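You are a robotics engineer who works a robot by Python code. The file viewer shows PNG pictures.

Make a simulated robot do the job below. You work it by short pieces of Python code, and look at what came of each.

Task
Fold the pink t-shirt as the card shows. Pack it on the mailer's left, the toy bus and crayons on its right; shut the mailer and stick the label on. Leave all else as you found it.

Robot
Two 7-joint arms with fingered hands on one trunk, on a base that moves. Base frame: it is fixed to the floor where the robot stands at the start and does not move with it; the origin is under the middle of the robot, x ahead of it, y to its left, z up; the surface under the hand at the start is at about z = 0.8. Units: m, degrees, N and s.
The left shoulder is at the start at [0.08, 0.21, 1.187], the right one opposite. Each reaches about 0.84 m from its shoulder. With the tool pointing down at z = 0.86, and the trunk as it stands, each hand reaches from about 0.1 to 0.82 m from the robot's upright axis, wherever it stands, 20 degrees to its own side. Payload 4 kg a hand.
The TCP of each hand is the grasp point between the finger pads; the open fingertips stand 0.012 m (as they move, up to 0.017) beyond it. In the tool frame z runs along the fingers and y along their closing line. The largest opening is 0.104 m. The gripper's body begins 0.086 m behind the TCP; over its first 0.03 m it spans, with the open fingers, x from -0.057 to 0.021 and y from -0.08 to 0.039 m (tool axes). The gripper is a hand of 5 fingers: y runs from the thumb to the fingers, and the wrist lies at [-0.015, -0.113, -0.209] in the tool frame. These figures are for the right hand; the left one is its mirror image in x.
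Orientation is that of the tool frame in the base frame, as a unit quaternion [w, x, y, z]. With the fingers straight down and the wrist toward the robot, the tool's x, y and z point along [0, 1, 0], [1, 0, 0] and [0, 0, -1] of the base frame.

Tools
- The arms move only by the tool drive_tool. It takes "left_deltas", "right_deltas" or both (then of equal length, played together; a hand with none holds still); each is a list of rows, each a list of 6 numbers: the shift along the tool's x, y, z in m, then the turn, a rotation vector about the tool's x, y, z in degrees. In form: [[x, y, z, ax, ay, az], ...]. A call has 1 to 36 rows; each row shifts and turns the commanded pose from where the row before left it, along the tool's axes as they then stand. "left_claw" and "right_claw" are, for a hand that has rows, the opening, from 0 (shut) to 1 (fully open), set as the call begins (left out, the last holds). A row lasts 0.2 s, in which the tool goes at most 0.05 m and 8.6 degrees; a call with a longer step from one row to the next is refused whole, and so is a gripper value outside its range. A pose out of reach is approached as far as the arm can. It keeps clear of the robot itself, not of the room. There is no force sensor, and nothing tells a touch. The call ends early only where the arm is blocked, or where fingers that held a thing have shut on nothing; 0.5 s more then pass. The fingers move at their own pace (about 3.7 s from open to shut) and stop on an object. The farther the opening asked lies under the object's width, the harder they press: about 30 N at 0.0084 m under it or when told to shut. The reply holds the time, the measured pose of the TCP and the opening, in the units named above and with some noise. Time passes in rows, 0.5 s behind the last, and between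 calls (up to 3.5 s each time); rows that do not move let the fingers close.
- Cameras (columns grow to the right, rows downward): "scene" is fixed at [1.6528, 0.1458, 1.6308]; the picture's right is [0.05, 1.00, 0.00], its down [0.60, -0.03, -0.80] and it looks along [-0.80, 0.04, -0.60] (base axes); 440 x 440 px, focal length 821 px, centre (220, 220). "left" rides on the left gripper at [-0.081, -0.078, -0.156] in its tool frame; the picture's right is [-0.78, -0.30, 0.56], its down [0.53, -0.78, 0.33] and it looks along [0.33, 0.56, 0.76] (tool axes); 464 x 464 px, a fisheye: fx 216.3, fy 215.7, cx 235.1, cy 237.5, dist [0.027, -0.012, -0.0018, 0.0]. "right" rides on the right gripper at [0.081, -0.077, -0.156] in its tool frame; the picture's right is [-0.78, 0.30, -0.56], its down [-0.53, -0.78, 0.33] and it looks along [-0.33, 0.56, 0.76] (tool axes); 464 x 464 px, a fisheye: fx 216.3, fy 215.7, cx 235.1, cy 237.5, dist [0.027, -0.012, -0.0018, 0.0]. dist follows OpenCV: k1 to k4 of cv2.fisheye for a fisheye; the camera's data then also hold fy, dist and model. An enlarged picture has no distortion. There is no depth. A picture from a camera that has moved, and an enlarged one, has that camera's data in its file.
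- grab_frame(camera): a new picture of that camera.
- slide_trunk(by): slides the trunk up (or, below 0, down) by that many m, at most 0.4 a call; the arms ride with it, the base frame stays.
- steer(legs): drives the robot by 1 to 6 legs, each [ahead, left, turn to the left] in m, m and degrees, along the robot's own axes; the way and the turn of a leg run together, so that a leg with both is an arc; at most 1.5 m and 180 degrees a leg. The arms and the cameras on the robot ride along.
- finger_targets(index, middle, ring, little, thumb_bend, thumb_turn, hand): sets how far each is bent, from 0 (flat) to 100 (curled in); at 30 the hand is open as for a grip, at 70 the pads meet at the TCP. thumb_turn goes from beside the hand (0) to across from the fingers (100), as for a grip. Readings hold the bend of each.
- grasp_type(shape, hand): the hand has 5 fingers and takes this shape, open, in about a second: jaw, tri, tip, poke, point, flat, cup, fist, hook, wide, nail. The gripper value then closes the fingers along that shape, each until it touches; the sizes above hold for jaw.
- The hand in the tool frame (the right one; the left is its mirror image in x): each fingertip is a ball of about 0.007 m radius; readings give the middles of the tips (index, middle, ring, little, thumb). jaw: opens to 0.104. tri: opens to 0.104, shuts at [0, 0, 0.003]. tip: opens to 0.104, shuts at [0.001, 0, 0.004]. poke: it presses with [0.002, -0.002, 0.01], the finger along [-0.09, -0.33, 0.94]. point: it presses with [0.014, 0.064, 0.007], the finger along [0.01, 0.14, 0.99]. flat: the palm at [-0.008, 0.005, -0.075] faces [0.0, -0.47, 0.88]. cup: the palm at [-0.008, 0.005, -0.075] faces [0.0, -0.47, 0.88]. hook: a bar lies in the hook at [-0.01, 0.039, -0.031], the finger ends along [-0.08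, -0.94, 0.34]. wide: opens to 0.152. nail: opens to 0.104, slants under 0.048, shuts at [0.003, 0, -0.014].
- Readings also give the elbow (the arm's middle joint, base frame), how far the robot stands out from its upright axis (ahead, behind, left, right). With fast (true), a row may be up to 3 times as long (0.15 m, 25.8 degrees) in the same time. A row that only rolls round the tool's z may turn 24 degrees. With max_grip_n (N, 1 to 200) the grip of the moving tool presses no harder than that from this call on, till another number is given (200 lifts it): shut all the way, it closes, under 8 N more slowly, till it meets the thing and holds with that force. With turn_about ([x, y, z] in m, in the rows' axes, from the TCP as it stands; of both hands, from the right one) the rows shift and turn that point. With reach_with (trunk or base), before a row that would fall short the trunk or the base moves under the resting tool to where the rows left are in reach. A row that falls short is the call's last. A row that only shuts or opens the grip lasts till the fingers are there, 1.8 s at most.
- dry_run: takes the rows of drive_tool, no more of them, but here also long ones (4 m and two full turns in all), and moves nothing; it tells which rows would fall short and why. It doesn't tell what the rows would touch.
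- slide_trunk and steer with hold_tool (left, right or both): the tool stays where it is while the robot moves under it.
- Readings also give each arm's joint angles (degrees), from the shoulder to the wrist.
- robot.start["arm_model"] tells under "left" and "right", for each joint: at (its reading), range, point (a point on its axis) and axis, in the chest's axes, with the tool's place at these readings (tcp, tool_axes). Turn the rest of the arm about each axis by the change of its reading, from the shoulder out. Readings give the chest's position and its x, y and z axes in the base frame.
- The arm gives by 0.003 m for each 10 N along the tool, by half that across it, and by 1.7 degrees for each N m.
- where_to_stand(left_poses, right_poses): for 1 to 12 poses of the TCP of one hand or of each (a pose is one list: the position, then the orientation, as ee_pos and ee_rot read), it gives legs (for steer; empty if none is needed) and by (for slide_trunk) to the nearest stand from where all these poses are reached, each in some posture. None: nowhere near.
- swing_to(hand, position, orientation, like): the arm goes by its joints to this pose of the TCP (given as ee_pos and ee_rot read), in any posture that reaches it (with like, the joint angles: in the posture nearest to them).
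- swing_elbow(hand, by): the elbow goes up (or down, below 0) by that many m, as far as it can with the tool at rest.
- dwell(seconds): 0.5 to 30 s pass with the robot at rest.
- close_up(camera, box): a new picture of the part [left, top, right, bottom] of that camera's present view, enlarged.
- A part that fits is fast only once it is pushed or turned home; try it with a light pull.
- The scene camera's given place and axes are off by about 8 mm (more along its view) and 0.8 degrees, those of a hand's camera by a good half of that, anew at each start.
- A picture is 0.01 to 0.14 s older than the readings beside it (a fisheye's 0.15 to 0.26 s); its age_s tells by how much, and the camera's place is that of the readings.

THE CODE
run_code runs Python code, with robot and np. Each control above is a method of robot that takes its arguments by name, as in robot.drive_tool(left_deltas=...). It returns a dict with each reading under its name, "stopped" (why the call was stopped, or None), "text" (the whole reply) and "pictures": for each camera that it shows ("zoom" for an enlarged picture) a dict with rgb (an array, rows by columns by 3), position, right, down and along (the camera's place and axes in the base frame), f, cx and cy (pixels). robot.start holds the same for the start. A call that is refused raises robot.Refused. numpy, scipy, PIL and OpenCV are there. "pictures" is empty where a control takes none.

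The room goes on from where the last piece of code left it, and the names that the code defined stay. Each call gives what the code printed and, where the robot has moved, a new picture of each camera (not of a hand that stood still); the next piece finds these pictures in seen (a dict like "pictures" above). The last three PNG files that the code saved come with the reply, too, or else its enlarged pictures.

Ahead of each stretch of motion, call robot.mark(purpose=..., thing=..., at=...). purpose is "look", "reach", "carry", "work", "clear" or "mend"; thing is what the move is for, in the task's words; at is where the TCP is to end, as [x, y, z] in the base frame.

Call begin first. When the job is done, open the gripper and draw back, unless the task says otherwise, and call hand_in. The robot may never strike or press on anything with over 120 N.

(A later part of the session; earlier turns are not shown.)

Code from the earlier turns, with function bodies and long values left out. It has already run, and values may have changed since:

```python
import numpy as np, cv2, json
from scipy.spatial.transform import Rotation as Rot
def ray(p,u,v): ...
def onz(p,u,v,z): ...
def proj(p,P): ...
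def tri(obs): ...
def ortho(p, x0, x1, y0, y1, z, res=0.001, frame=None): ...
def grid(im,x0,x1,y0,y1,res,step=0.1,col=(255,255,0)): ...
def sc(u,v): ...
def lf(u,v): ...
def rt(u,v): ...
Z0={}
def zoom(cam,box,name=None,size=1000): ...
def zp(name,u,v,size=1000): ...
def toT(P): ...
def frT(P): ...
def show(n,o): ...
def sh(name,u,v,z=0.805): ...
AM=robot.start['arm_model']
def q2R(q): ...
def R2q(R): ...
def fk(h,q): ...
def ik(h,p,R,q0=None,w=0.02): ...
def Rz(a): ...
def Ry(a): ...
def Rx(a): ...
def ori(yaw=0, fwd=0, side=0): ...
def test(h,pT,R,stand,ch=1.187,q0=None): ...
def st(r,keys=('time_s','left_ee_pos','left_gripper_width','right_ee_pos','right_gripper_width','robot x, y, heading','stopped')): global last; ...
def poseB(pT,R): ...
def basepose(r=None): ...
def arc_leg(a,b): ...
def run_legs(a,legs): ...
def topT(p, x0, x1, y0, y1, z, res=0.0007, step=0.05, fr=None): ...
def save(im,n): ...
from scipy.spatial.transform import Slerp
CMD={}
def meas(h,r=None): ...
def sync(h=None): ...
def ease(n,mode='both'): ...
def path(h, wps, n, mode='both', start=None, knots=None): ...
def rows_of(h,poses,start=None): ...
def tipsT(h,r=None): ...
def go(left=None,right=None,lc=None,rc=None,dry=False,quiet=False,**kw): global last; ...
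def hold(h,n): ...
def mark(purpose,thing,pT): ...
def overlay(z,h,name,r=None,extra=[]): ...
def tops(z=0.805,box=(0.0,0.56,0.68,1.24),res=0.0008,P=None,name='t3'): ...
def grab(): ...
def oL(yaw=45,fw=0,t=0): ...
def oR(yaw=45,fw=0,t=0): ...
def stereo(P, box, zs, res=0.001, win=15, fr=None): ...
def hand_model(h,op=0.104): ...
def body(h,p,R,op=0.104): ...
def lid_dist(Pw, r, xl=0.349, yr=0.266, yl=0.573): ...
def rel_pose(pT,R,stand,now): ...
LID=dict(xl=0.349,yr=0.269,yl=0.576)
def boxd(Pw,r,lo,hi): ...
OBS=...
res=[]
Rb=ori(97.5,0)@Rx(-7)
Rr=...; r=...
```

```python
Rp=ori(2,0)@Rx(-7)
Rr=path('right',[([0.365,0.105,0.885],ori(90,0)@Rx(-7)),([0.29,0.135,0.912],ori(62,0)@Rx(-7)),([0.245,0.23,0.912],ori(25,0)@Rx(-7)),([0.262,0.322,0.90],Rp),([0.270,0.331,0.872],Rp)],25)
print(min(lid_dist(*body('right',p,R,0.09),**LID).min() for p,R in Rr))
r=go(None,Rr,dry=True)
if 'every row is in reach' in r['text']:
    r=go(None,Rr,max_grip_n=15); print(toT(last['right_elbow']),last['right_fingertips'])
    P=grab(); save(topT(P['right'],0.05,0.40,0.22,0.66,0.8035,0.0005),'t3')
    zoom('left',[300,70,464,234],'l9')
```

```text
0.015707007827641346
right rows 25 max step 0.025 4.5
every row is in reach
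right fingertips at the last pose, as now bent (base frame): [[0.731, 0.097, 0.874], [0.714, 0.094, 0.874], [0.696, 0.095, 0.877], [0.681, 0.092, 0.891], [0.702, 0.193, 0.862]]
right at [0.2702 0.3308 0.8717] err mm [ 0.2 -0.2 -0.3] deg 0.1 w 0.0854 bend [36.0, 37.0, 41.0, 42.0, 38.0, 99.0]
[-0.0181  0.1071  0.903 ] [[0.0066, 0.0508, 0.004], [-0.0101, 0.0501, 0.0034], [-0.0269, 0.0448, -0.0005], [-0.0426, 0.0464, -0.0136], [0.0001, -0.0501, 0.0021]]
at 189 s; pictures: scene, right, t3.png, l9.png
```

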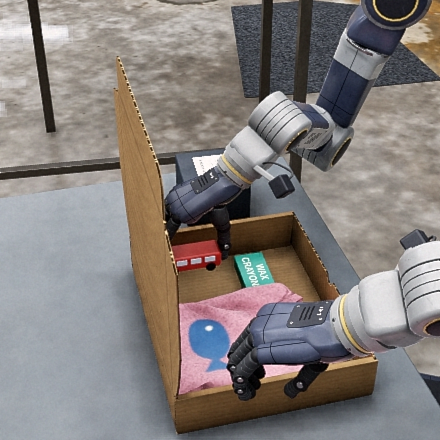

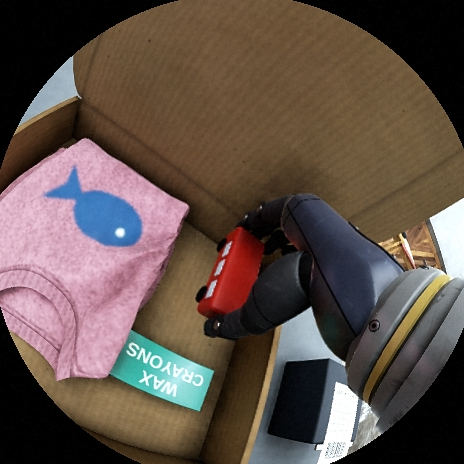

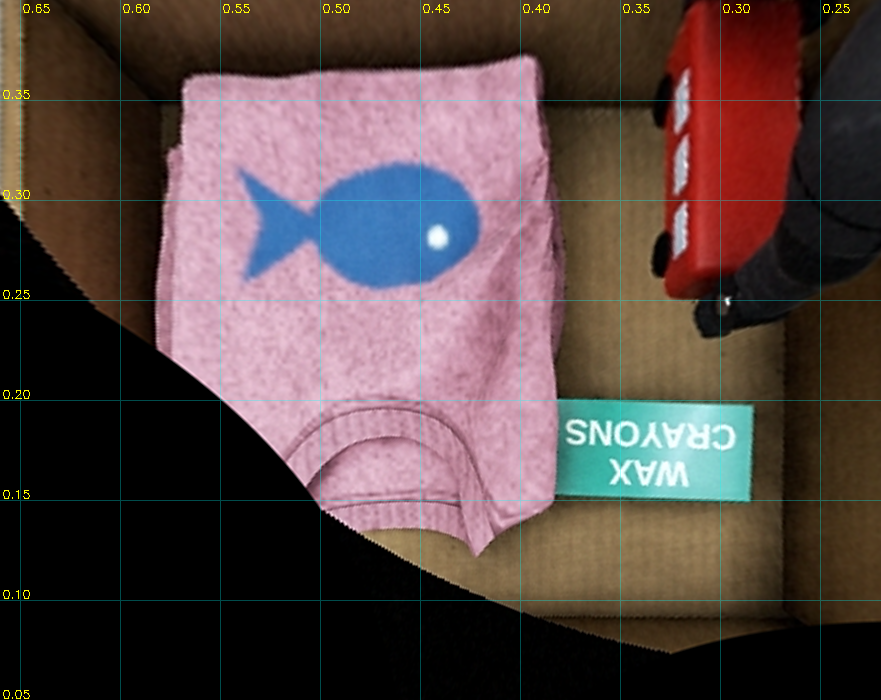

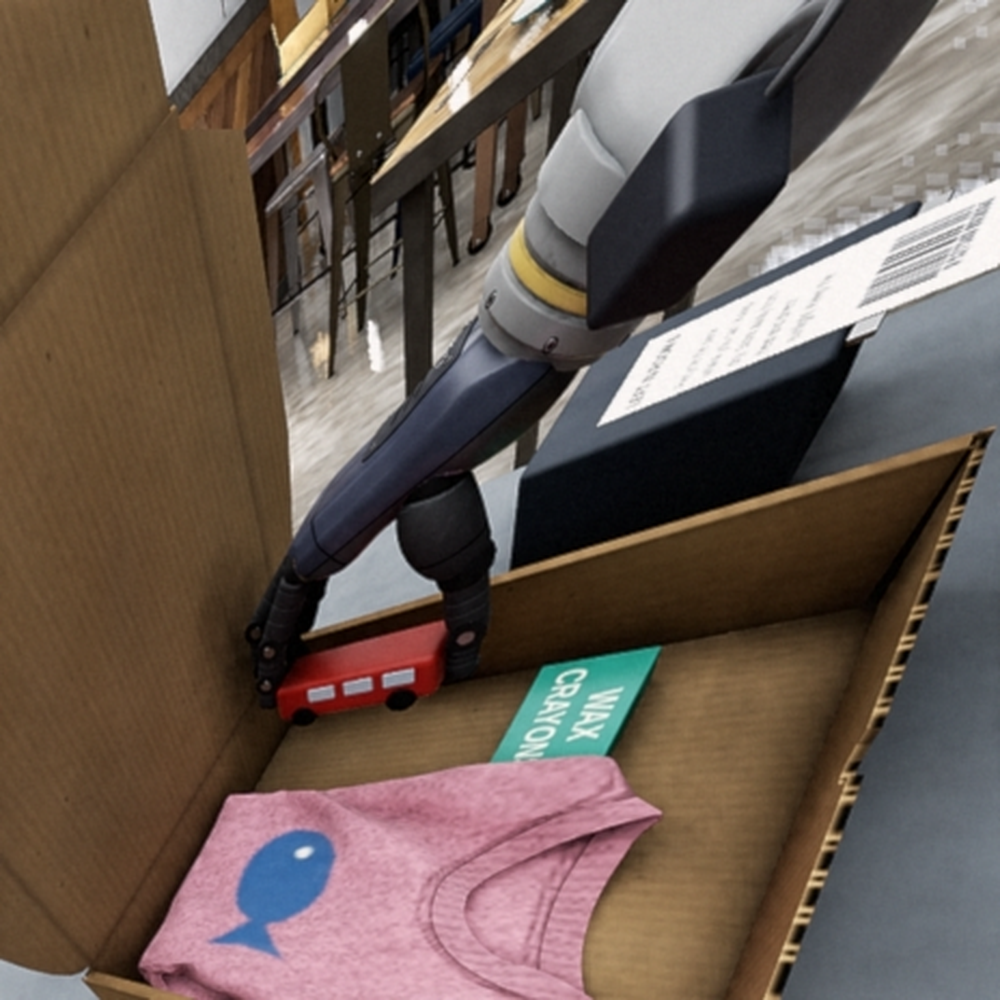

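```python
Rr=path('right',[([0.269,0.332,0.8225],None)],7)
r=go(None,Rr,max_grip_n=15)
mark('clear','toy bus',[0.235,0.30,0.93])
Rr=hold('right',3)+path('right',[([0.268,0.332,0.86],None),([0.258,0.327,0.895],None),([0.225,0.30,0.935],ori(15,0)@Rx(-7))],10)
r=go(None,Rr,rc=0.95,max_grip_n=15); print(toT(last['right_elbow']))
P=grab(); save(topT(P['right'],0.05,0.40,0.22,0.66,0.82,0.0005),'t3')
zoom('left',[280,70,464,300],'l9')
```

```text
right at [0.2692 0.3319 0.8225] err mm [ 0.2 -0.1  0. ] deg 0.1 w 0.0851 bend [36.0, 37.0, 42.0, 42.0, 38.0, 98.0]
right at [0.2251 0.299  0.9342] err mm [ 0.1 -1.  -0.8] deg 0.3 w 0.0944 bend [33.0, 32.0, 32.0, 33.0, 34.0, 97.0]
[-0.032   0.0947  0.903 ]
at 196 s; pictures: scene, right, t3.png, l9.png
```

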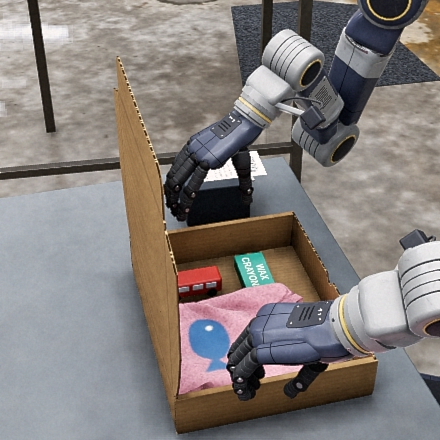

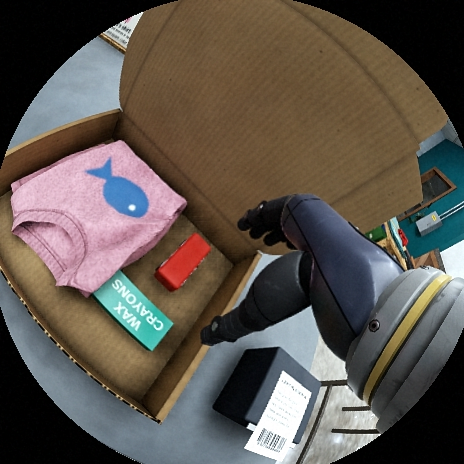

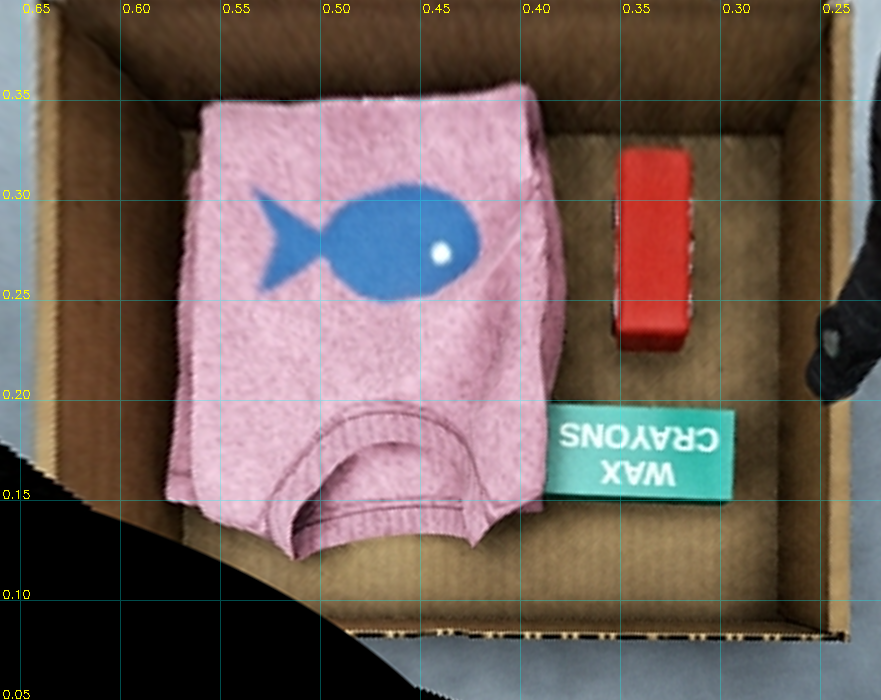

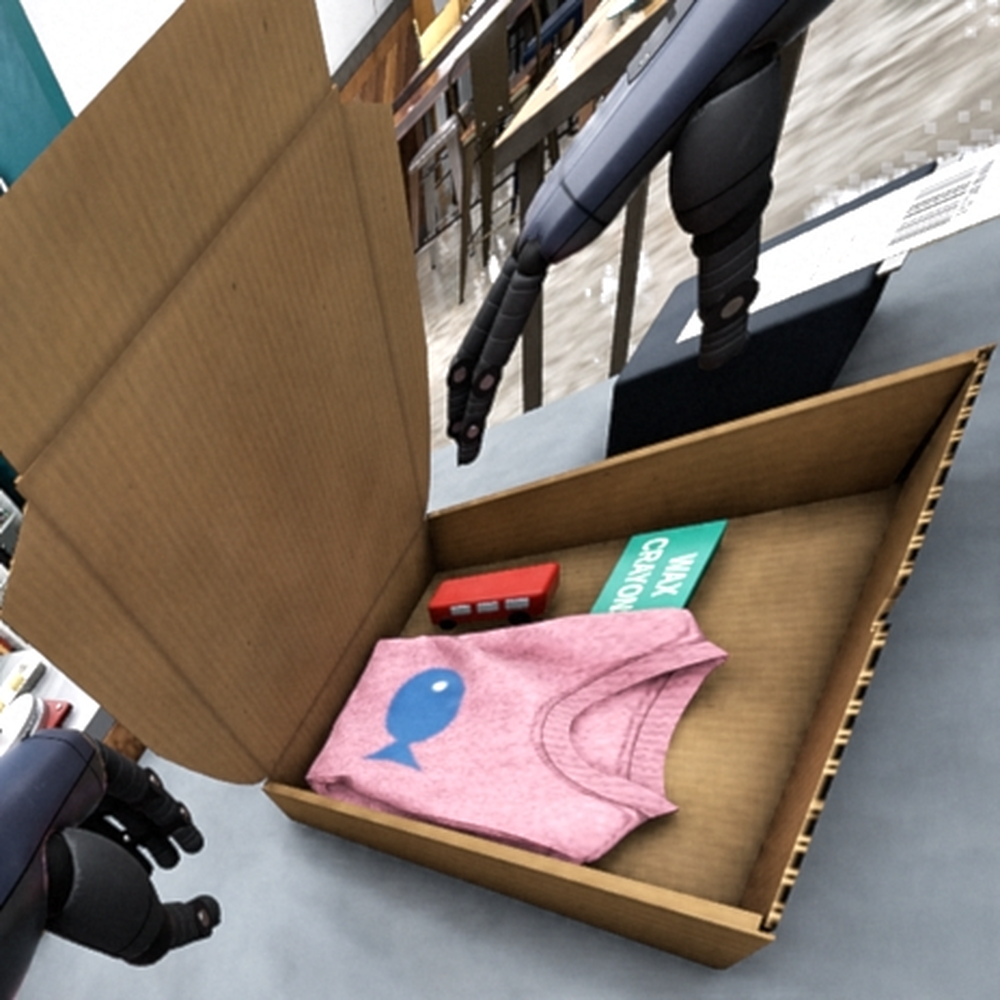

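```python
def frontT(p,x,y0,y1,z0,z1,res=0.0005,step=0.02):
    ys=np.arange(y1,y0,-res); zs=np.arange(z1,z0,-res); Y,Z=np.meshgrid(ys,zs)
    P=frT(np.stack([np.full_like(Y,x),Y,Z],-1)); uv=proj(p,P).astype(np.float32)
    im=cv2.remap(p['rgb'],uv[...,0],uv[...,1],cv2.INTER_CUBIC); im[((P-p['position'])@p['along'])<0.01]=0
    im=np.clip(im.astype(np.float32)*1.4,0,255).astype(np.uint8); ov=im.copy()
    for y in np.arange(np.ceil(y0/step)*step,y1,step):
        c=int(round((y1-y)/res)); cv2.line(ov,(c,0),(c,im.shape[0]),(0,255,255),1)
    for z in np.arange(np.ceil(z0/step)*step,z1,step):
        c=int(round((z1-z)/res)); cv2.line(ov,(0,c),(im.shape[1],c),(0,255,255),1)
    im=cv2.addWeighted(im,0.8,ov,0.2,0)
    for y in np.arange(np.ceil(y0/step)*step,y1,2*step): cv2.putText(im,f'{y:.2f}',(int(round((y1-y)/res))+2,12),0,0.4,(255,255,0),1)
    for z in np.arange(np.ceil(z0/step)*step,z1,step): cv2.putText(im,f'{z:.2f}',(2,int(round((z1-z)/res))-2),0,0.4,(255,255,0),1)
    return im
P=grab()
save(frontT(P['right'],0.347,0.18,0.66,0.79,1.21),'f1'); save(frontT(P['left'],0.347,0.18,0.66,0.79,1.21),'f2')
```

```text
at 196 s; pictures: f1.png, f2.png
```

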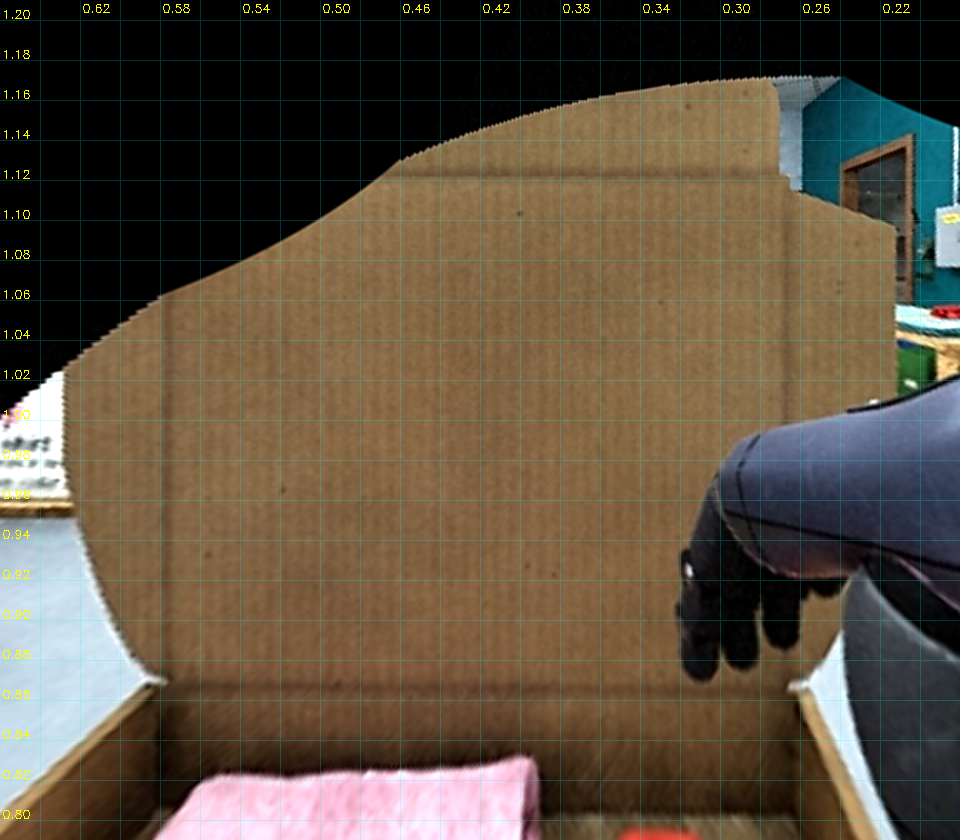

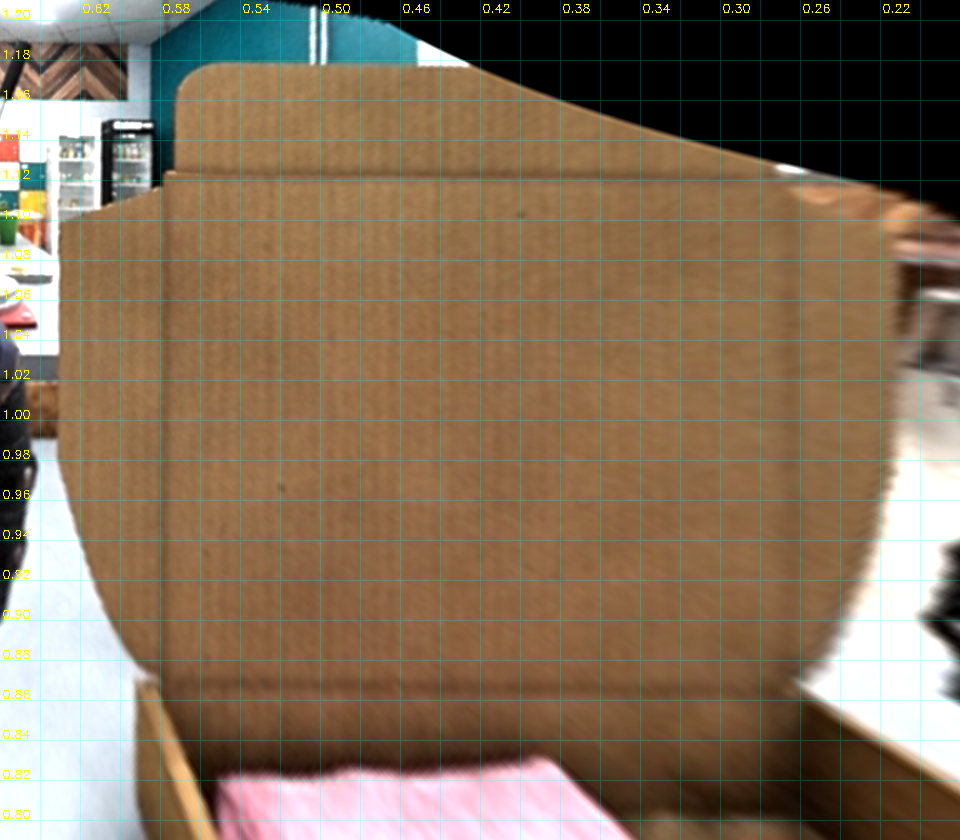

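```python
r=robot.grab_frame(camera='scene')
from PIL import Image
p=r['pictures']['scene']
Image.fromarray(p['rgb']).resize((880,880),Image.LANCZOS).save('scene_now.png')
for c in ['left','right']:
    r=robot.grab_frame(camera=c)
    Image.fromarray(r['pictures'][c]['rgb']).resize((928,928),Image.LANCZOS).save(c+'_now.png')
print(r['text'])
```

```text
taken
at 196 s; pictures: scene_now.png, left_now.png, right_now.png
```

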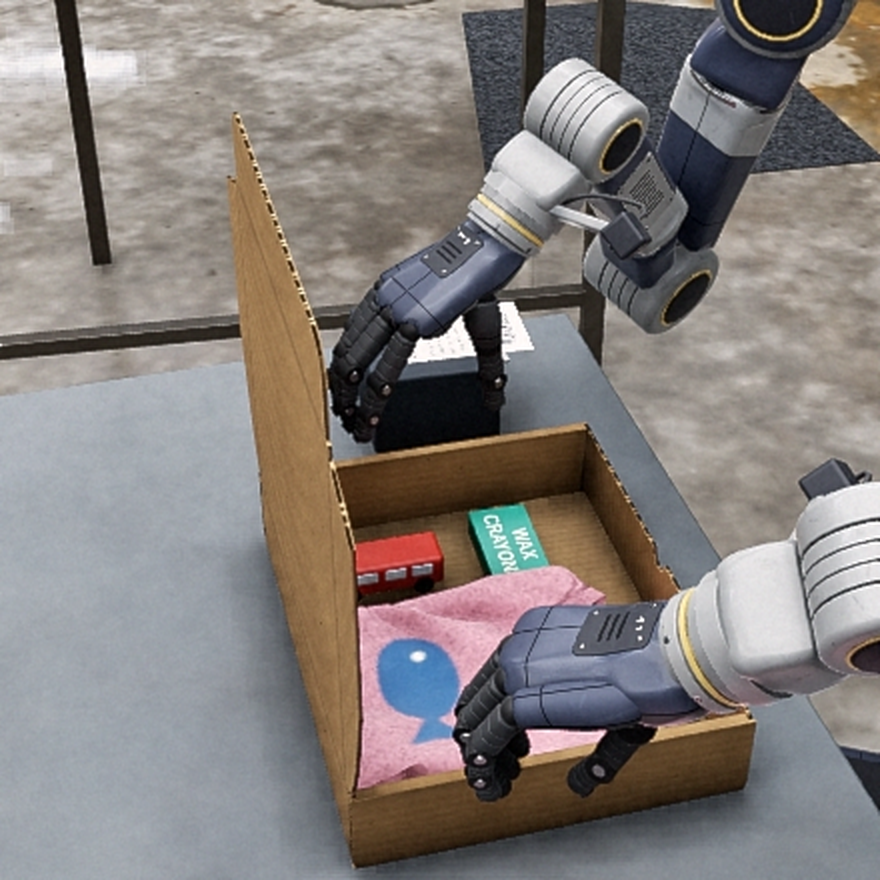

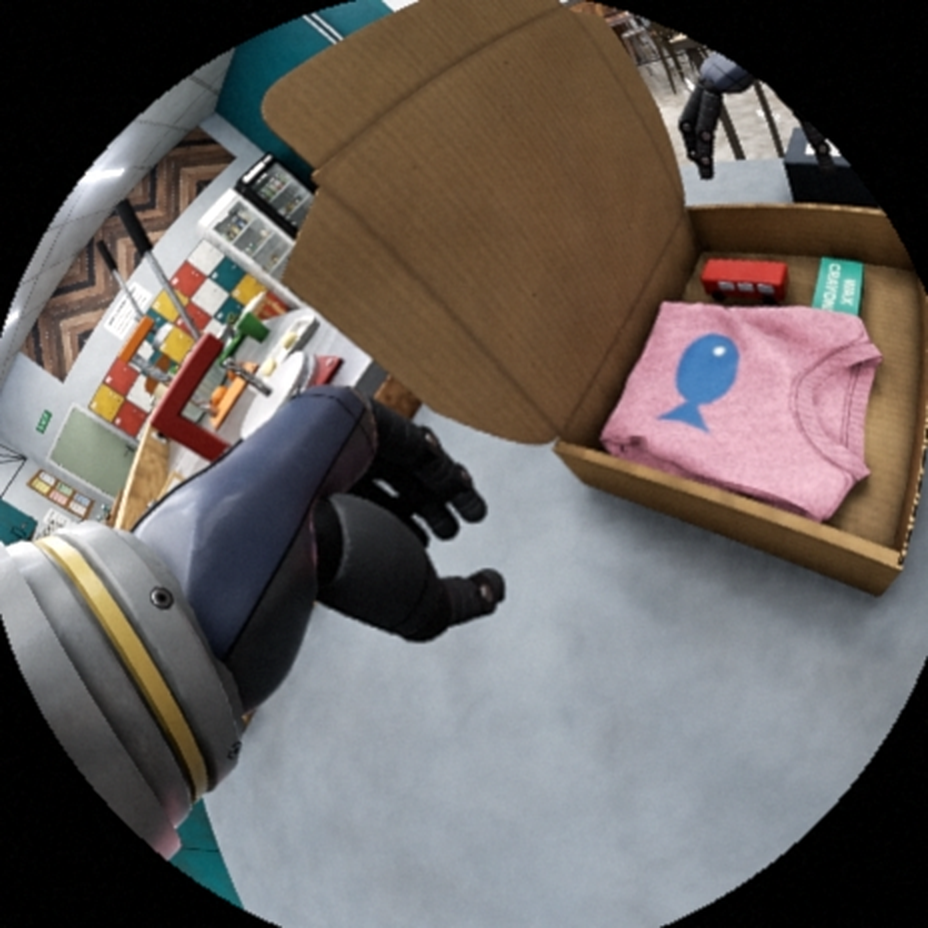

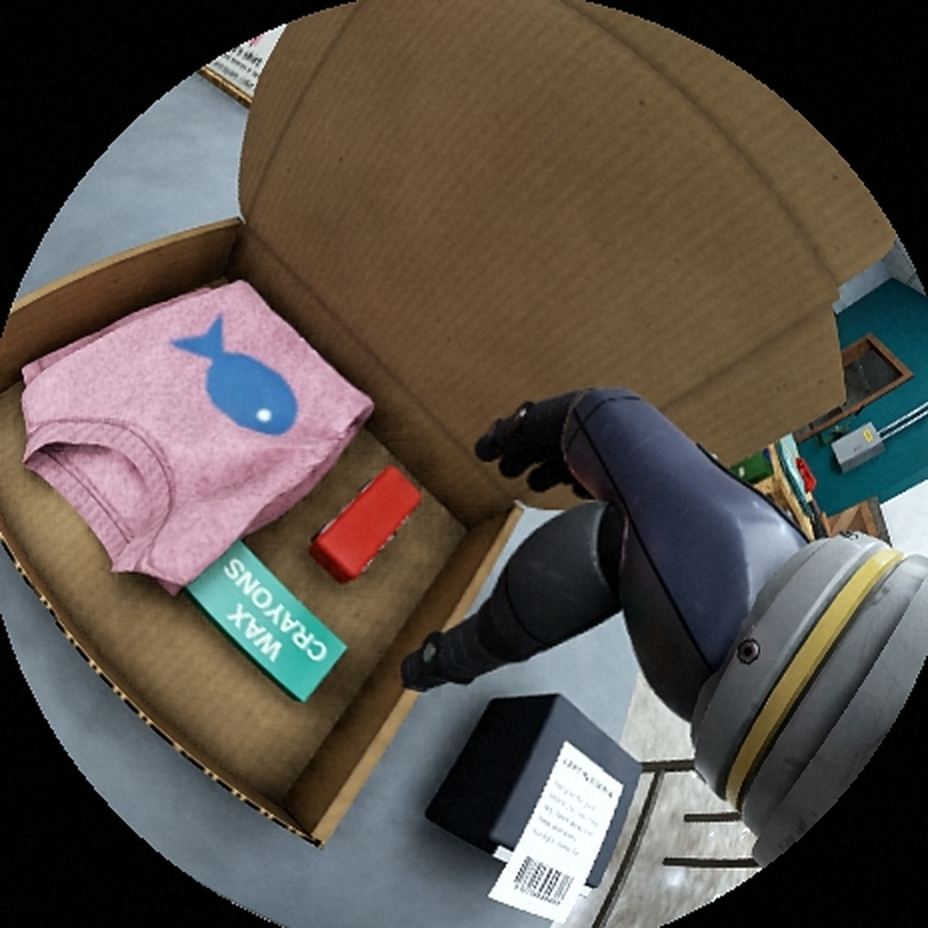

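```python
np.set_printoptions(precision=4,suppress=True,linewidth=160)
LD=dict(xh=0.3485,zh=0.866,yl=0.578,yr=0.266)
def lidax(phi):
    c,s=np.cos(np.radians(phi)),np.sin(np.radians(phi)); return np.array([-c,0,s]),np.array([-s,0,-c])
def flap_pt(h,phi,al,s,w):
    u,n=lidax(phi); sg=1 if h=='left' else -1
    d=np.cos(np.radians(al))*np.array([0,sg,0])+np.sin(np.radians(al))*n
    return np.array([LD['xh'],LD['yl'] if sg>0 else LD['yr'],LD['zh']])+s*u+w*d
def shake(h,psi,pitch=0):
    # handshake pose, tool z yawed inward by psi from +X; pitch>0: fingers tipped down (about Y)
    sg=1 if h=='left' else -1; c,s=np.cos(np.radians(psi)),np.sin(np.radians(psi))
    z=np.array([c,-sg*s,0]); y=np.array([s,sg*c,0]); x=np.cross(y,z)
    return Ry(pitch)@np.stack([x,y,z],1)
print(Ry(10)@np.array([1,0,0]))
print(AM['left']['range'])
S=(-0.40,0.42,0)
for h in ('left','right'):
    q=None
    for phi,al,psi,pt in ((90,0,72,0),(90,45,50,0),(90,95,22,0),(60,95,22,0),(31,93,24,0)):
        q=test(h,flap_pt(h,phi,al,0.195,0.038).round(3),shake(h,psi,pt),S,q0=q)
print(basepose(), arc_leg(basepose(),S), last['left_joints'] if 'left_joints' in last else [k for k in last])
```

```text
[ 0.9848  0.     -0.1736]
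[[-107.0, 107.0], [-66.0, 124.0], [-147.0, 147.0], [2.0, 147.0], [-164.0, 164.0], [-115.0, 115.0], [-172.0, 172.0]]
left [0.348 0.616 1.061] err 0.000 0.0 [ 19.  52.  -6.  46.  88. -50.  10.] elbow [-0.11  0.71  0.99] wrist [0.18 0.78 1.05]
left [0.322 0.605 1.061] err 0.000 0.0 [  6.  34.   4.  76.  49. -30.  42.] elbow [-0.17  0.64  0.93] wrist [0.1  0.69 1.05]
left [0.311 0.575 1.061] err 0.000 0.0 [-55.  55.  80.  82.   8.  -9.  28.] elbow [-0.19  0.42  1.01] wrist [0.07 0.55 1.05]
left [0.218 0.575 1.016] err 0.000 0.0 [-77.  42.  93.  98.  15.  -7.  33.] elbow [-0.29  0.43  0.97] wrist [-0.02  0.55  1.  ]
left [0.162 0.576 0.934] err 0.000 0.0 [-104.   26.  113.   96.   22.    5.   45.] elbow [-0.37  0.5   0.92] wrist [-0.08  0.56  0.92]
right [0.348 0.228 1.061] err 0.000 0.0 [ 23.  52. -17.  47.  96. -46.  10.] elbow [-0.12  0.12  0.99] wrist [0.18 0.06 1.05]
right [0.322 0.239 1.061] err 0.000 0.0 [ 10.  33.  -3.  76.  49. -28.  46.] elbow [-0.17  0.18  0.93] wrist [0.1  0.15 1.05]
right [0.311 0.269 1.061] err 0.000 0.0 [-16.  30.   5.  82. -55. -33. 138.] elbow [-0.19  0.25  0.92] wrist [0.07 0.3  1.05]
right [0.218 0.269 1.016] err 0.000 0.0 [-19.  10.   3.  98. -63. -35. 147.] elbow [-0.29  0.22  0.89] wrist [-0.02  0.3   1.  ]
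right [0.162 0.268 0.934] err 0.002 1.4 [ 56. -12. -63.  97. -90. -19. 169.] elbow [-0.37  0.26  0.9 ] wrist [-0.08  0.29  0.93]
[-0.2281  0.352  14.    ] [-0.16274192002134857, 0.08864717563597586, -14.0] ['stopped', 'text', 'time_s', 'left_ee_pos', 'left_ee_rot', 'left_gripper_width', 'left_shape', 'left_bend', 'left_fingertips', 'left_joint angles', 'left_elbow', 'right_ee_pos', 'right_ee_rot', 'right_gripper_width', 'right_shape', 'right_bend', 'right_fingertips', 'right_joint angles', 'right_elbow', "right joints allow a turn about the tool's z of", 'trunk travel left (down, up)', 'robot x, y, heading', 'stands out', 'chest position', 'chest axes', 'pictures']
at 196 s; pictures: none, as the robot has not moved
```

```python
print(last['left_joint angles'],last['right_joint angles'],last['trunk travel left (down, up)'],last['stands out'])
mark('reach',"mailer's side flaps",[0.348,0.228,1.061])
r=robot.steer(legs=[arc_leg(basepose(),(-0.40,0.42,0))]); st(r); sync()
print(basepose(),CMD['left'][0],CMD['right'][0],r['chest position'])
```

```text
[45.6, 51.2, -41.9, 87.9, 68.0, -85.7, -33.7] [51.4, 19.8, -67.6, 130.6, 3.6, -95.8, 22.9] [-0.563, 0.277] [0.62, 0.27, 0.45, 0.36]
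{'time_s': 198.3, 'left_ee_pos': [0.98, 0.3202, 0.9797], 'left_gripper_width': 0.0214, 'right_ee_pos': [0.5906, 0.3686, 0.9341], 'right_gripper_width': 0.0944, 'robot x, y, heading': [0.6637, 0.8195, -78.1], 'stopped': None}
[-0.3993  0.423  -0.1   ] [0.1549 0.6285 0.9797] [0.0266 0.2577 0.9341] [0.6604, 0.8136, 1.1874]
at 198 s; pictures: scene, right, left
```

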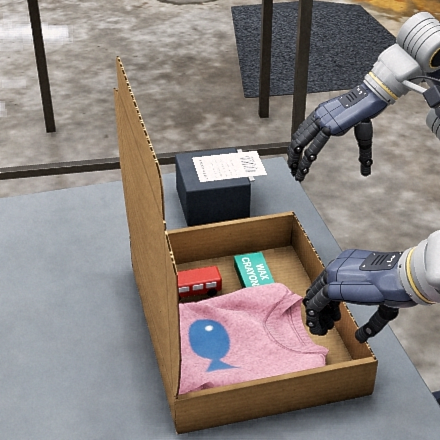

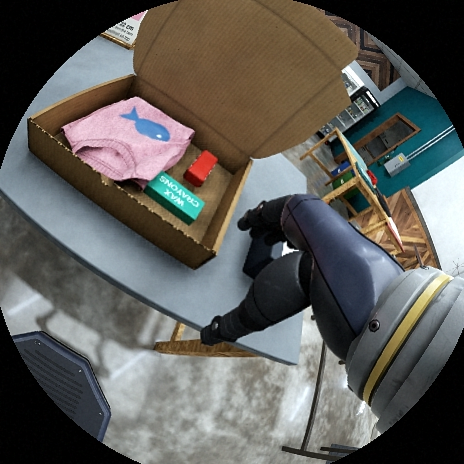

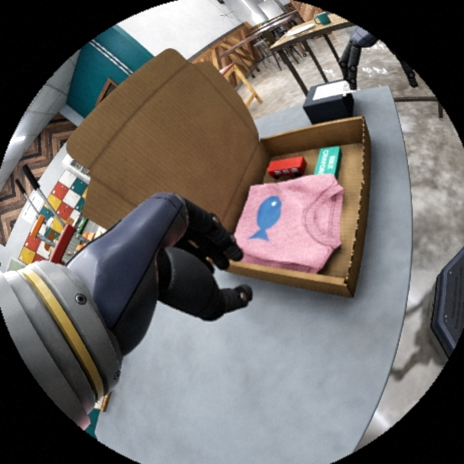

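```python
G=grab()
tops(0.864,(0.03,0.42,0.18,0.66),0.0006,G,'t3')
save(np.hstack([frontT(G[c],0.3485,0.18,0.66,0.84,1.21,0.0006) for c in ('left','right')]),'f3')
```

```text
at 198 s; pictures: t3.png, f3.png
```

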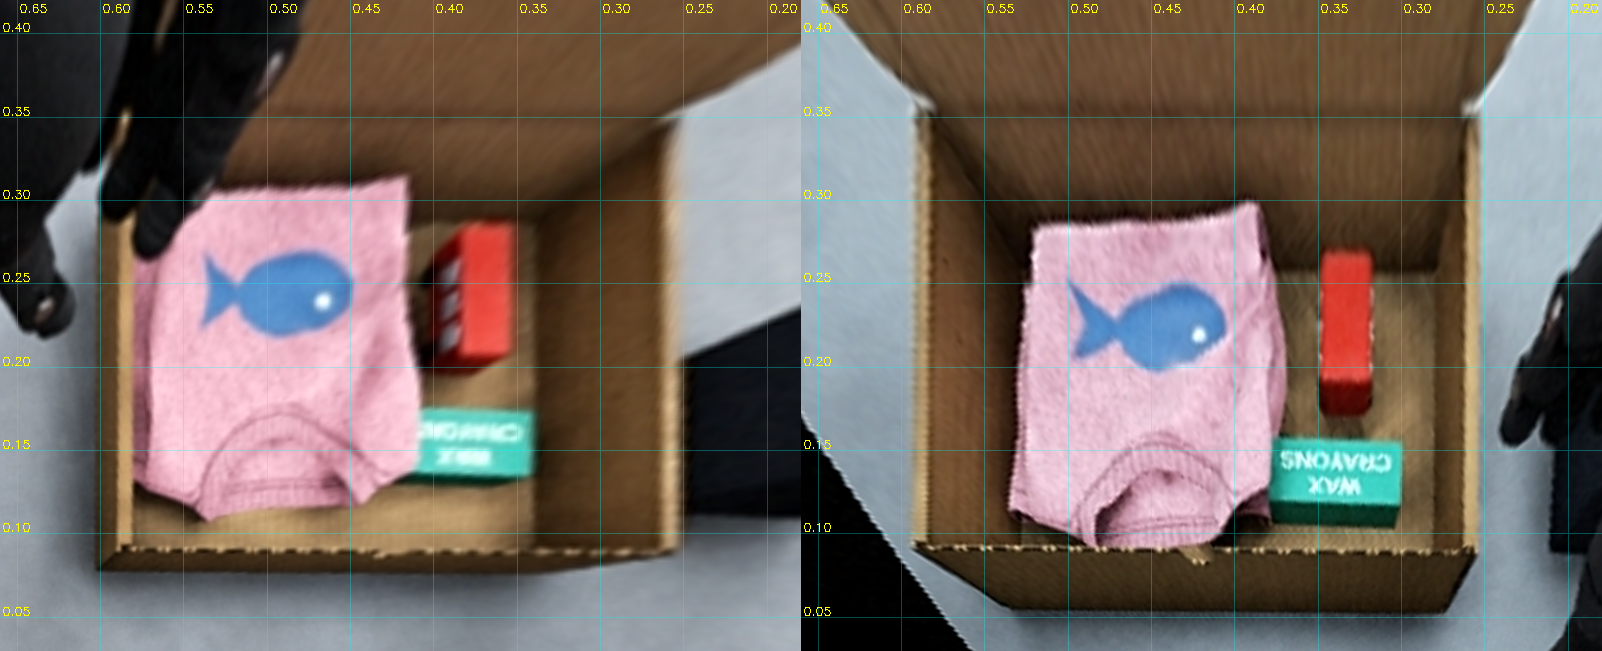

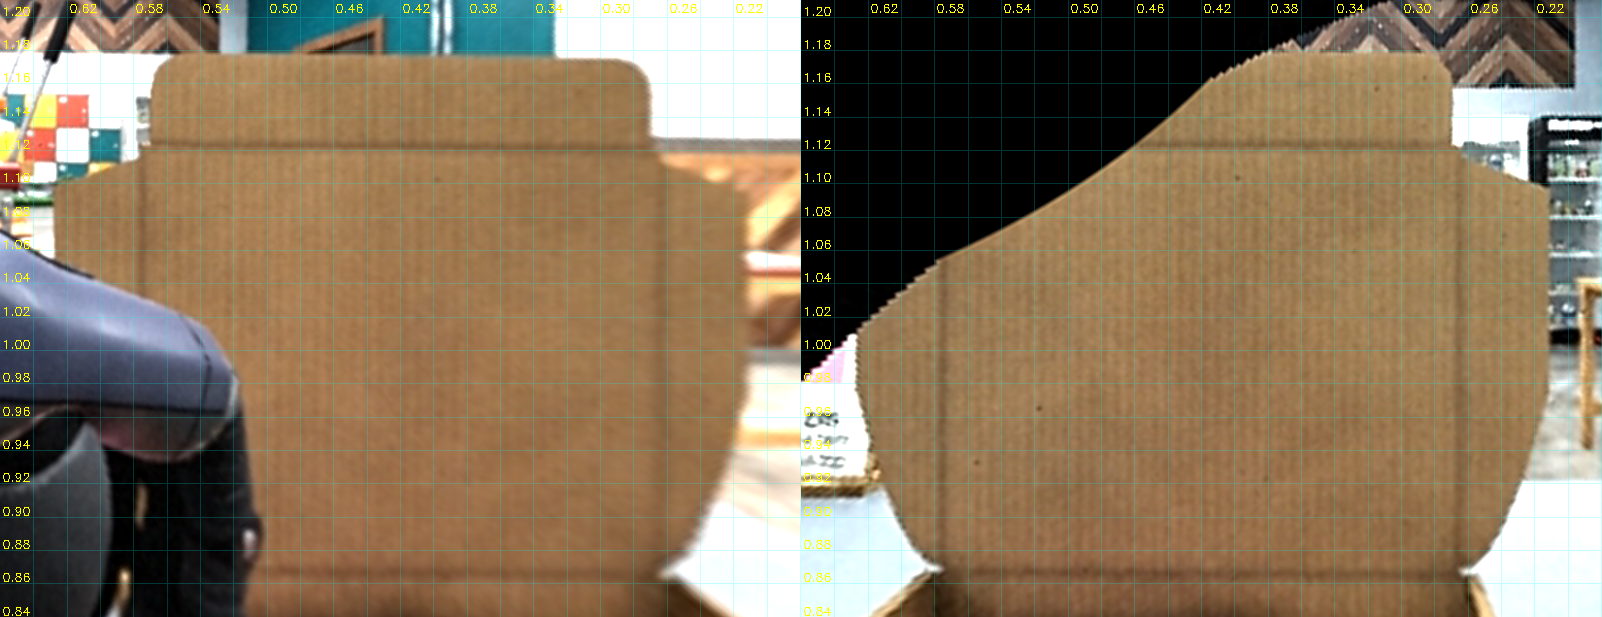

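```python
LD=dict(xh=0.3505,zh=0.866,yl=0.576,yr=0.2645)
def flap_R(h,phi,al,th=30):
    u,n=lidax(phi); sg=1 if h=='left' else -1; Y=np.array([0,sg,0.]); a=np.radians(al); t=np.radians(th)
    d=np.cos(a)*Y+np.sin(a)*n; m=np.cos(a)*n-np.sin(a)*Y
    z=-d*np.cos(t)-u*np.sin(t); y=-m; return np.stack([np.cross(y,z),y,z],1)
SP,WP=0.185,0.036
def alh(al): return np.interp(al,[0,20,45,70,95],[14,30,48,62,73])
appr={};fold={};low={}
for h,sg in (('left',1),('right',-1)):
    P0=flap_pt(h,90,0,SP,WP); Rg=flap_R(h,90,14)
    pre=P0+np.array([-0.006,sg*0.055,0.015])
    mid=P0+np.array([-0.09,sg*0.075,0.005]) 
    Rm=Slerp([0,1],Rot.from_matrix([CMD[h][1],Rg]))(0.75).as_matrix()
    appr[h]=path(h,[(mid,Rm),(pre,Rg),(P0,Rg)],20,knots=[0.58,0.82,1.0])
    fold[h]=[(flap_pt(h,90,a,SP,WP),flap_R(h,90,alh(a))) for a in 95*np.array(ease(14,'both'))]
    low[h]=[(flap_pt(h,f,95-2*(90-f)/59,SP,WP),flap_R(h,np.interp(f,[31,45,60,90],[58,60,66,90]),73)) for f in 90-59*np.array(ease(14,'both'))]
    print(h,'clear to lid',[round(float(lid_dist(*body(h,p,R,0.04),xl=0.3505,yr=0.2645,yl=0.576).min()),3) for p,R in appr[h]])
    print(' clear to tray',[round(float(boxd(*body(h,p,R,0.0),(0.087,0.254,0.8),(0.352,0.59,0.864)).min()),3) for p,R in low[h]])
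    print(' end',low[h][-1][0],low[h][-1][1].round(2).tolist())
r=go(appr['left'],appr['right'],dry=True)
sub=lambda L,k:L[k-1::k]
r=go(sub(appr['left'],2)+sub(fold['left'],2)+sub(low['left'],2),sub(appr['right'],2)+sub(fold['right'],2)+sub(low['right'],2),dry=True)
```

```text
left clear to lid [0.124, 0.121, 0.119, 0.118, 0.118, 0.116, 0.111, 0.103, 0.096, 0.088, 0.077, 0.065, 0.049, 0.037, 0.035, 0.032, 0.023, 0.018, 0.016, 0.015]
 clear to tray [0.147, 0.143, 0.136, 0.128, 0.119, 0.109, 0.098, 0.086, 0.071, 0.055, 0.04, 0.026, 0.017, 0.013]
 end [0.1734 0.5741 0.9305] [[0.05, 0.25, 0.97], [0.15, 0.96, -0.25], [-0.99, 0.15, 0.01]]
right clear to lid [0.267, 0.251, 0.227, 0.204, 0.183, 0.163, 0.146, 0.13, 0.115, 0.098, 0.081, 0.065, 0.049, 0.039, 0.036, 0.032, 0.023, 0.018, 0.016, 0.015]
 clear to tray [0.147, 0.143, 0.136, 0.128, 0.119, 0.109, 0.098, 0.086, 0.072, 0.056, 0.041, 0.027, 0.018, 0.015]
 end [0.1734 0.2664 0.9305] [[-0.05, 0.25, 0.97], [0.15, -0.96, 0.25], [0.99, 0.15, 0.01]]
left rows 20 max step 0.025 5.9
right rows 20 max step 0.034 4.4
every row is in reach
left fingertips at the last pose, as now bent (base frame): [[1.007, 0.106, 1.054], [1.015, 0.11, 1.04], [1.024, 0.114, 1.027], [1.043, 0.121, 1.02], [0.994, 0.142, 1.05]]
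right fingertips at the last pose, as now bent (base frame): [[0.634, -0.01, 1.056], [0.626, -0.011, 1.041], [0.614, -0.011, 1.027], [0.59, -0.008, 1.024], [0.634, 0.104, 1.051]]
left rows 24 max step 0.049 12.4
right rows 24 max step 0.066 12.4
right hand would fall short: row 23, 24 (row 23: joint 7 at its end (1 is at the shoulder); short by 0.009 m and 1.0 degrees; another posture of the arm reaches the last pose; with reach_with the robot looks for a place from which the rows are in reach)
left fingertips at the last pose, as now bent (base frame): [[0.949, 0.286, 0.94], [0.951, 0.286, 0.923], [0.954, 0.288, 0.907], [0.959, 0.301, 0.891], [0.912, 0.289, 0.928]]
right fingertips at the last pose, as now bent (base frame): [[0.582, 0.2, 0.947], [0.58, 0.197, 0.93], [0.576, 0.199, 0.912], [0.567, 0.216, 0.897], [0.682, 0.251, 0.923]]
at 198 s; pictures: scene
```

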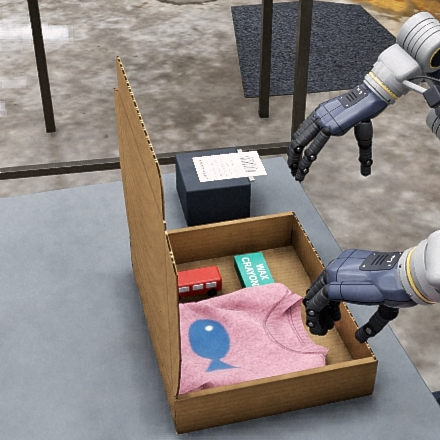

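```python
print([k for k in r])
import io,contextlib
def drytxt(L,Rr):
    with contextlib.redirect_stdout(io.StringIO()):
        r=go(L,Rr,dry=True)
    return r['text'].split('\nleft fingertips')[0].split('\nright fingertips')[0][:260]
def mk(ah=73,pf=58,dz=0,pe=31):
    o={}
    for h in ('left','right'):
        f_=[(flap_pt(h,90,a,SP,WP),flap_R(h,90,np.interp(a,[0,20,45,70,95],[14,30,47,60,ah]))) for a in 95*np.array(ease(14,'both'))]
        l_=[(flap_pt(h,f,95-2*(90-f)/59,SP,WP),flap_R(h,np.interp(f,[pe,45,60,90],[pf,pf+2,max(66,pf+6),90]),ah)) for f in 90-(90-pe)*np.array(ease(14,'both'))]
        A=[(p+np.array([0,0,dz*(i+1)/10]),R) for i,(p,R) in enumerate(sub(appr[h],2))]
        o[h]=A+[(p+np.array([0,0,dz]),R) for p,R in sub(f_,2)+l_]
    return o
for ah,pf,dz in ((73,58,0),(68,58,0),(73,63,0),(68,63,0),(73,58,0.06),(70,60,0.06),(73,58,0.1)):
    o=mk(ah,pf,dz); print(ah,pf,dz,drytxt(o['left'],o['right']))
```

```text
['stopped', 'text', 'right hand would fall short', 'left fingertips at the last pose, as now bent (base frame)', 'right fingertips at the last pose, as now bent (base frame)', 'pictures']
73 58 0 right hand would fall short: row 29, 30, 31 (row 29: joint 7 at its end (1 is at the shoulder); short by 0.009 m and 1.0 degrees; another posture of the arm reaches the last pose; with reach_with the robot looks for a place from which the rows are in reach)
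68 58 0 right hand would fall short: row 29, 30, 31 (row 29: joint 7 at its end (1 is at the shoulder); short by 0.009 m and 1.0 degrees; another posture of the arm reaches the last pose; with reach_with the robot looks for a place from which the rows are in reach)
73 63 0 every row is in reach
68 63 0 every row is in reach
73 58 0.06 every row is in reach
70 60 0.06 every row is in reach
73 58 0.1 every row is in reach
at 198 s; pictures: scene
```

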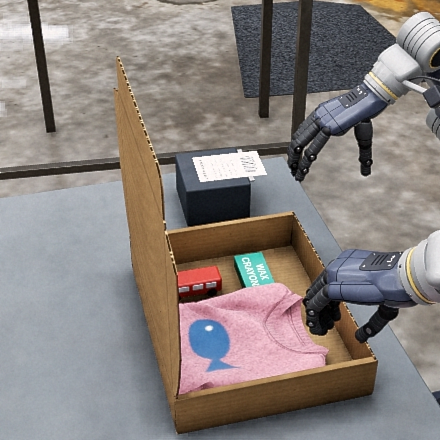

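```python
mark('reach',"mailer's side flaps",appr['right'][-1][0])
r=go(appr['left'],appr['right'],lc=0.385,rc=0.385)
print(r['left_joint angles'],r['right_joint angles'],r['chest position'])
G=grab()
for h in ('left','right'):
    P=flap_pt(h,90,0,SP,WP); uv=proj(G[h],frT(P)); print(h,uv)
    zoom(h,[int(uv[0]-70),int(uv[1]-70),int(uv[0]+70),int(uv[1]+70)],'z'+h)
    ex=[flap_pt(h,90,0,s,w) for s in (0.12,0.15,0.185,0.22,0.232) for w in (0,0.053)]+[flap_pt(h,90,0,0.249,0)]
    overlay(Z0['z'+h],h,'z'+h,extra=ex)
```

```text
left at [0.3502 0.6124 1.0512] err mm [-0.3  0.4  0.2] deg 0.2 w 0.0382 bend [55.0, 54.0, 54.0, 55.0, 55.0, 100.0]
right at [0.3507 0.2282 1.0513] err mm [ 0.2 -0.3  0.3] deg 0.3 w 0.041 bend [54.0, 55.0, 54.0, 55.0, 54.0, 100.0]
[26.0, 62.5, -25.2, 49.8, 68.6, -57.7, 23.3] [23.3, 61.9, -20.7, 49.5, 65.2, -58.8, 22.7] [0.6603, 0.8118, 1.1882]
left [237.4057 277.3017]
right [234.5956 277.7745]
at 203 s; pictures: scene, right, left, zleft.png, zright.png
```

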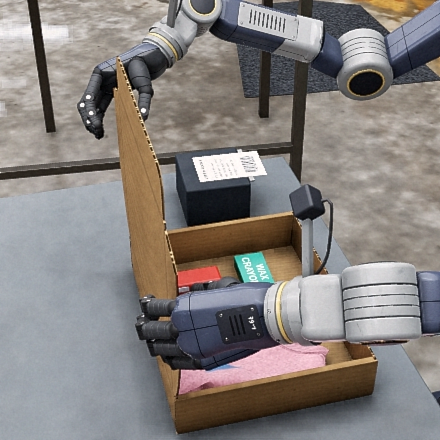

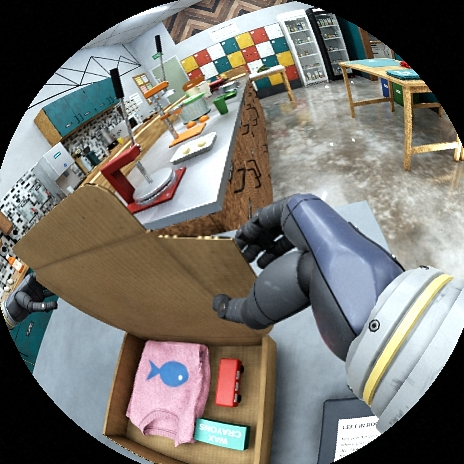

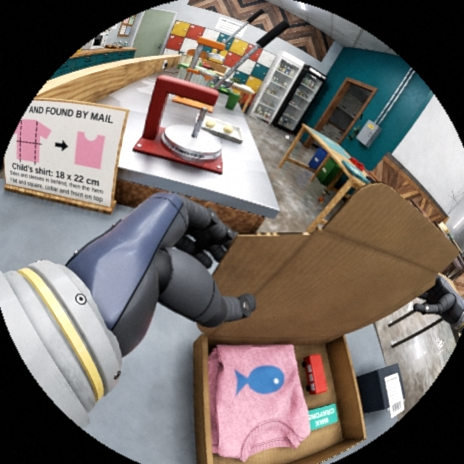

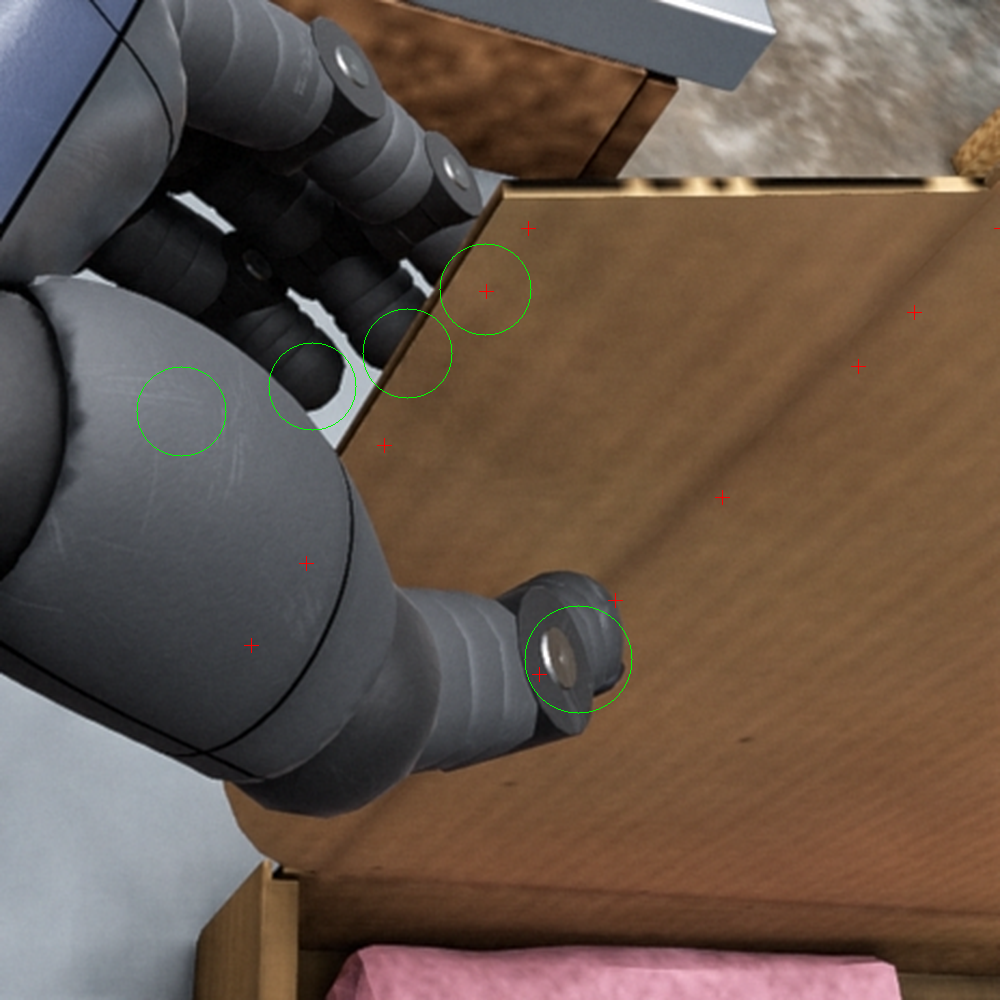

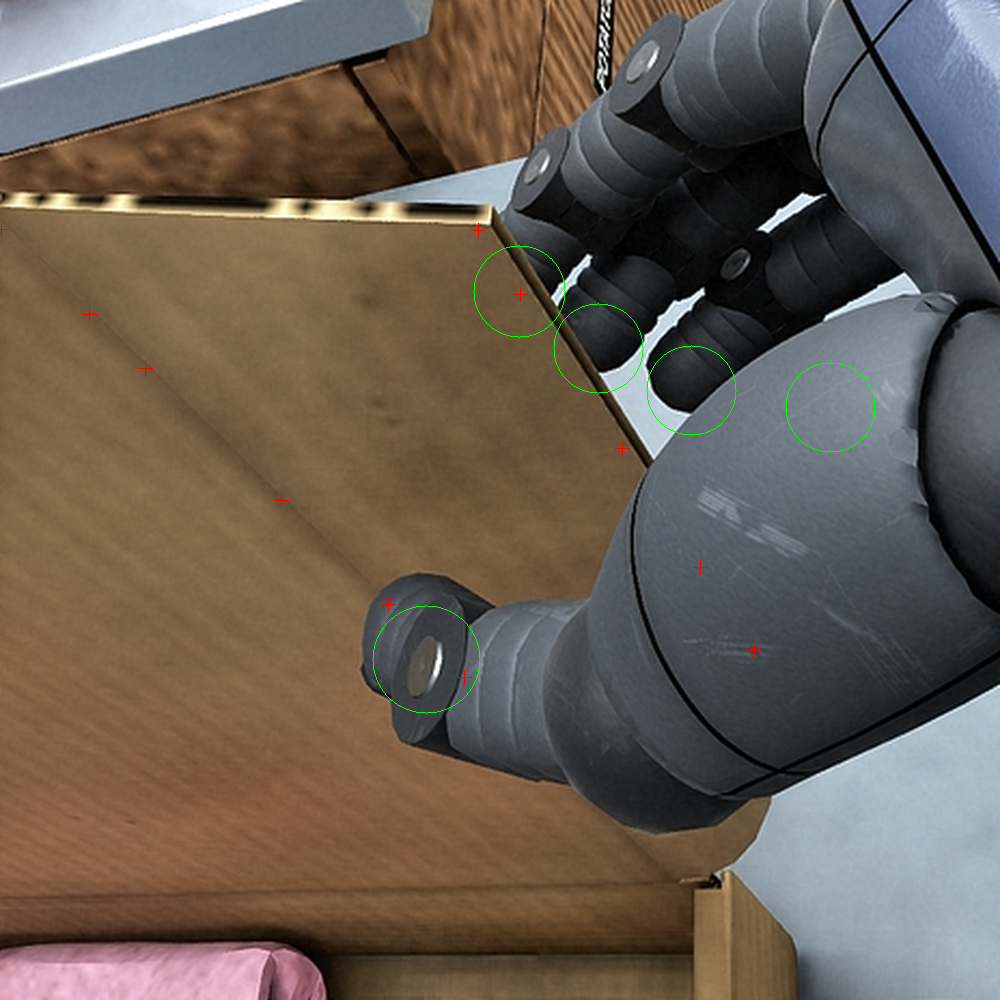

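```python
r=go(hold('left',2),hold('right',2),lc=0,rc=0,max_grip_n=10)
print(r['time_s'],tipsT('left').round(4),tipsT('right').round(4))
G=grab()
for h in ('left','right'):
    zoom(h,[165,190,305,330],'z'+h)
```

```text
left at [0.3503 0.6121 1.0508] err mm [-0.2  0.1 -0.2] deg 0.3 w 0.0003 bend [70.0, 70.0, 70.0, 71.0, 69.0, 100.0]
right at [0.3504 0.2291 1.0512] err mm [-0.1  0.6  0.2] deg 0.4 w 0.0014 bend [71.0, 71.0, 70.0, 72.0, 68.0, 100.0]
206.0 [[0.3553 0.6062 1.0534]
 [0.3561 0.6164 1.0405]
 [0.3541 0.6265 1.026 ]
 [0.3459 0.6434 1.0204]
 [0.3418 0.6073 1.0494]] [[0.3547 0.234  1.0547]
 [0.3535 0.2262 1.0396]
 [0.3534 0.2153 1.0264]
 [0.3443 0.1983 1.0209]
 [0.3406 0.2349 1.0506]]
at 206 s; pictures: scene, right, left, zleft.png, zright.png
```

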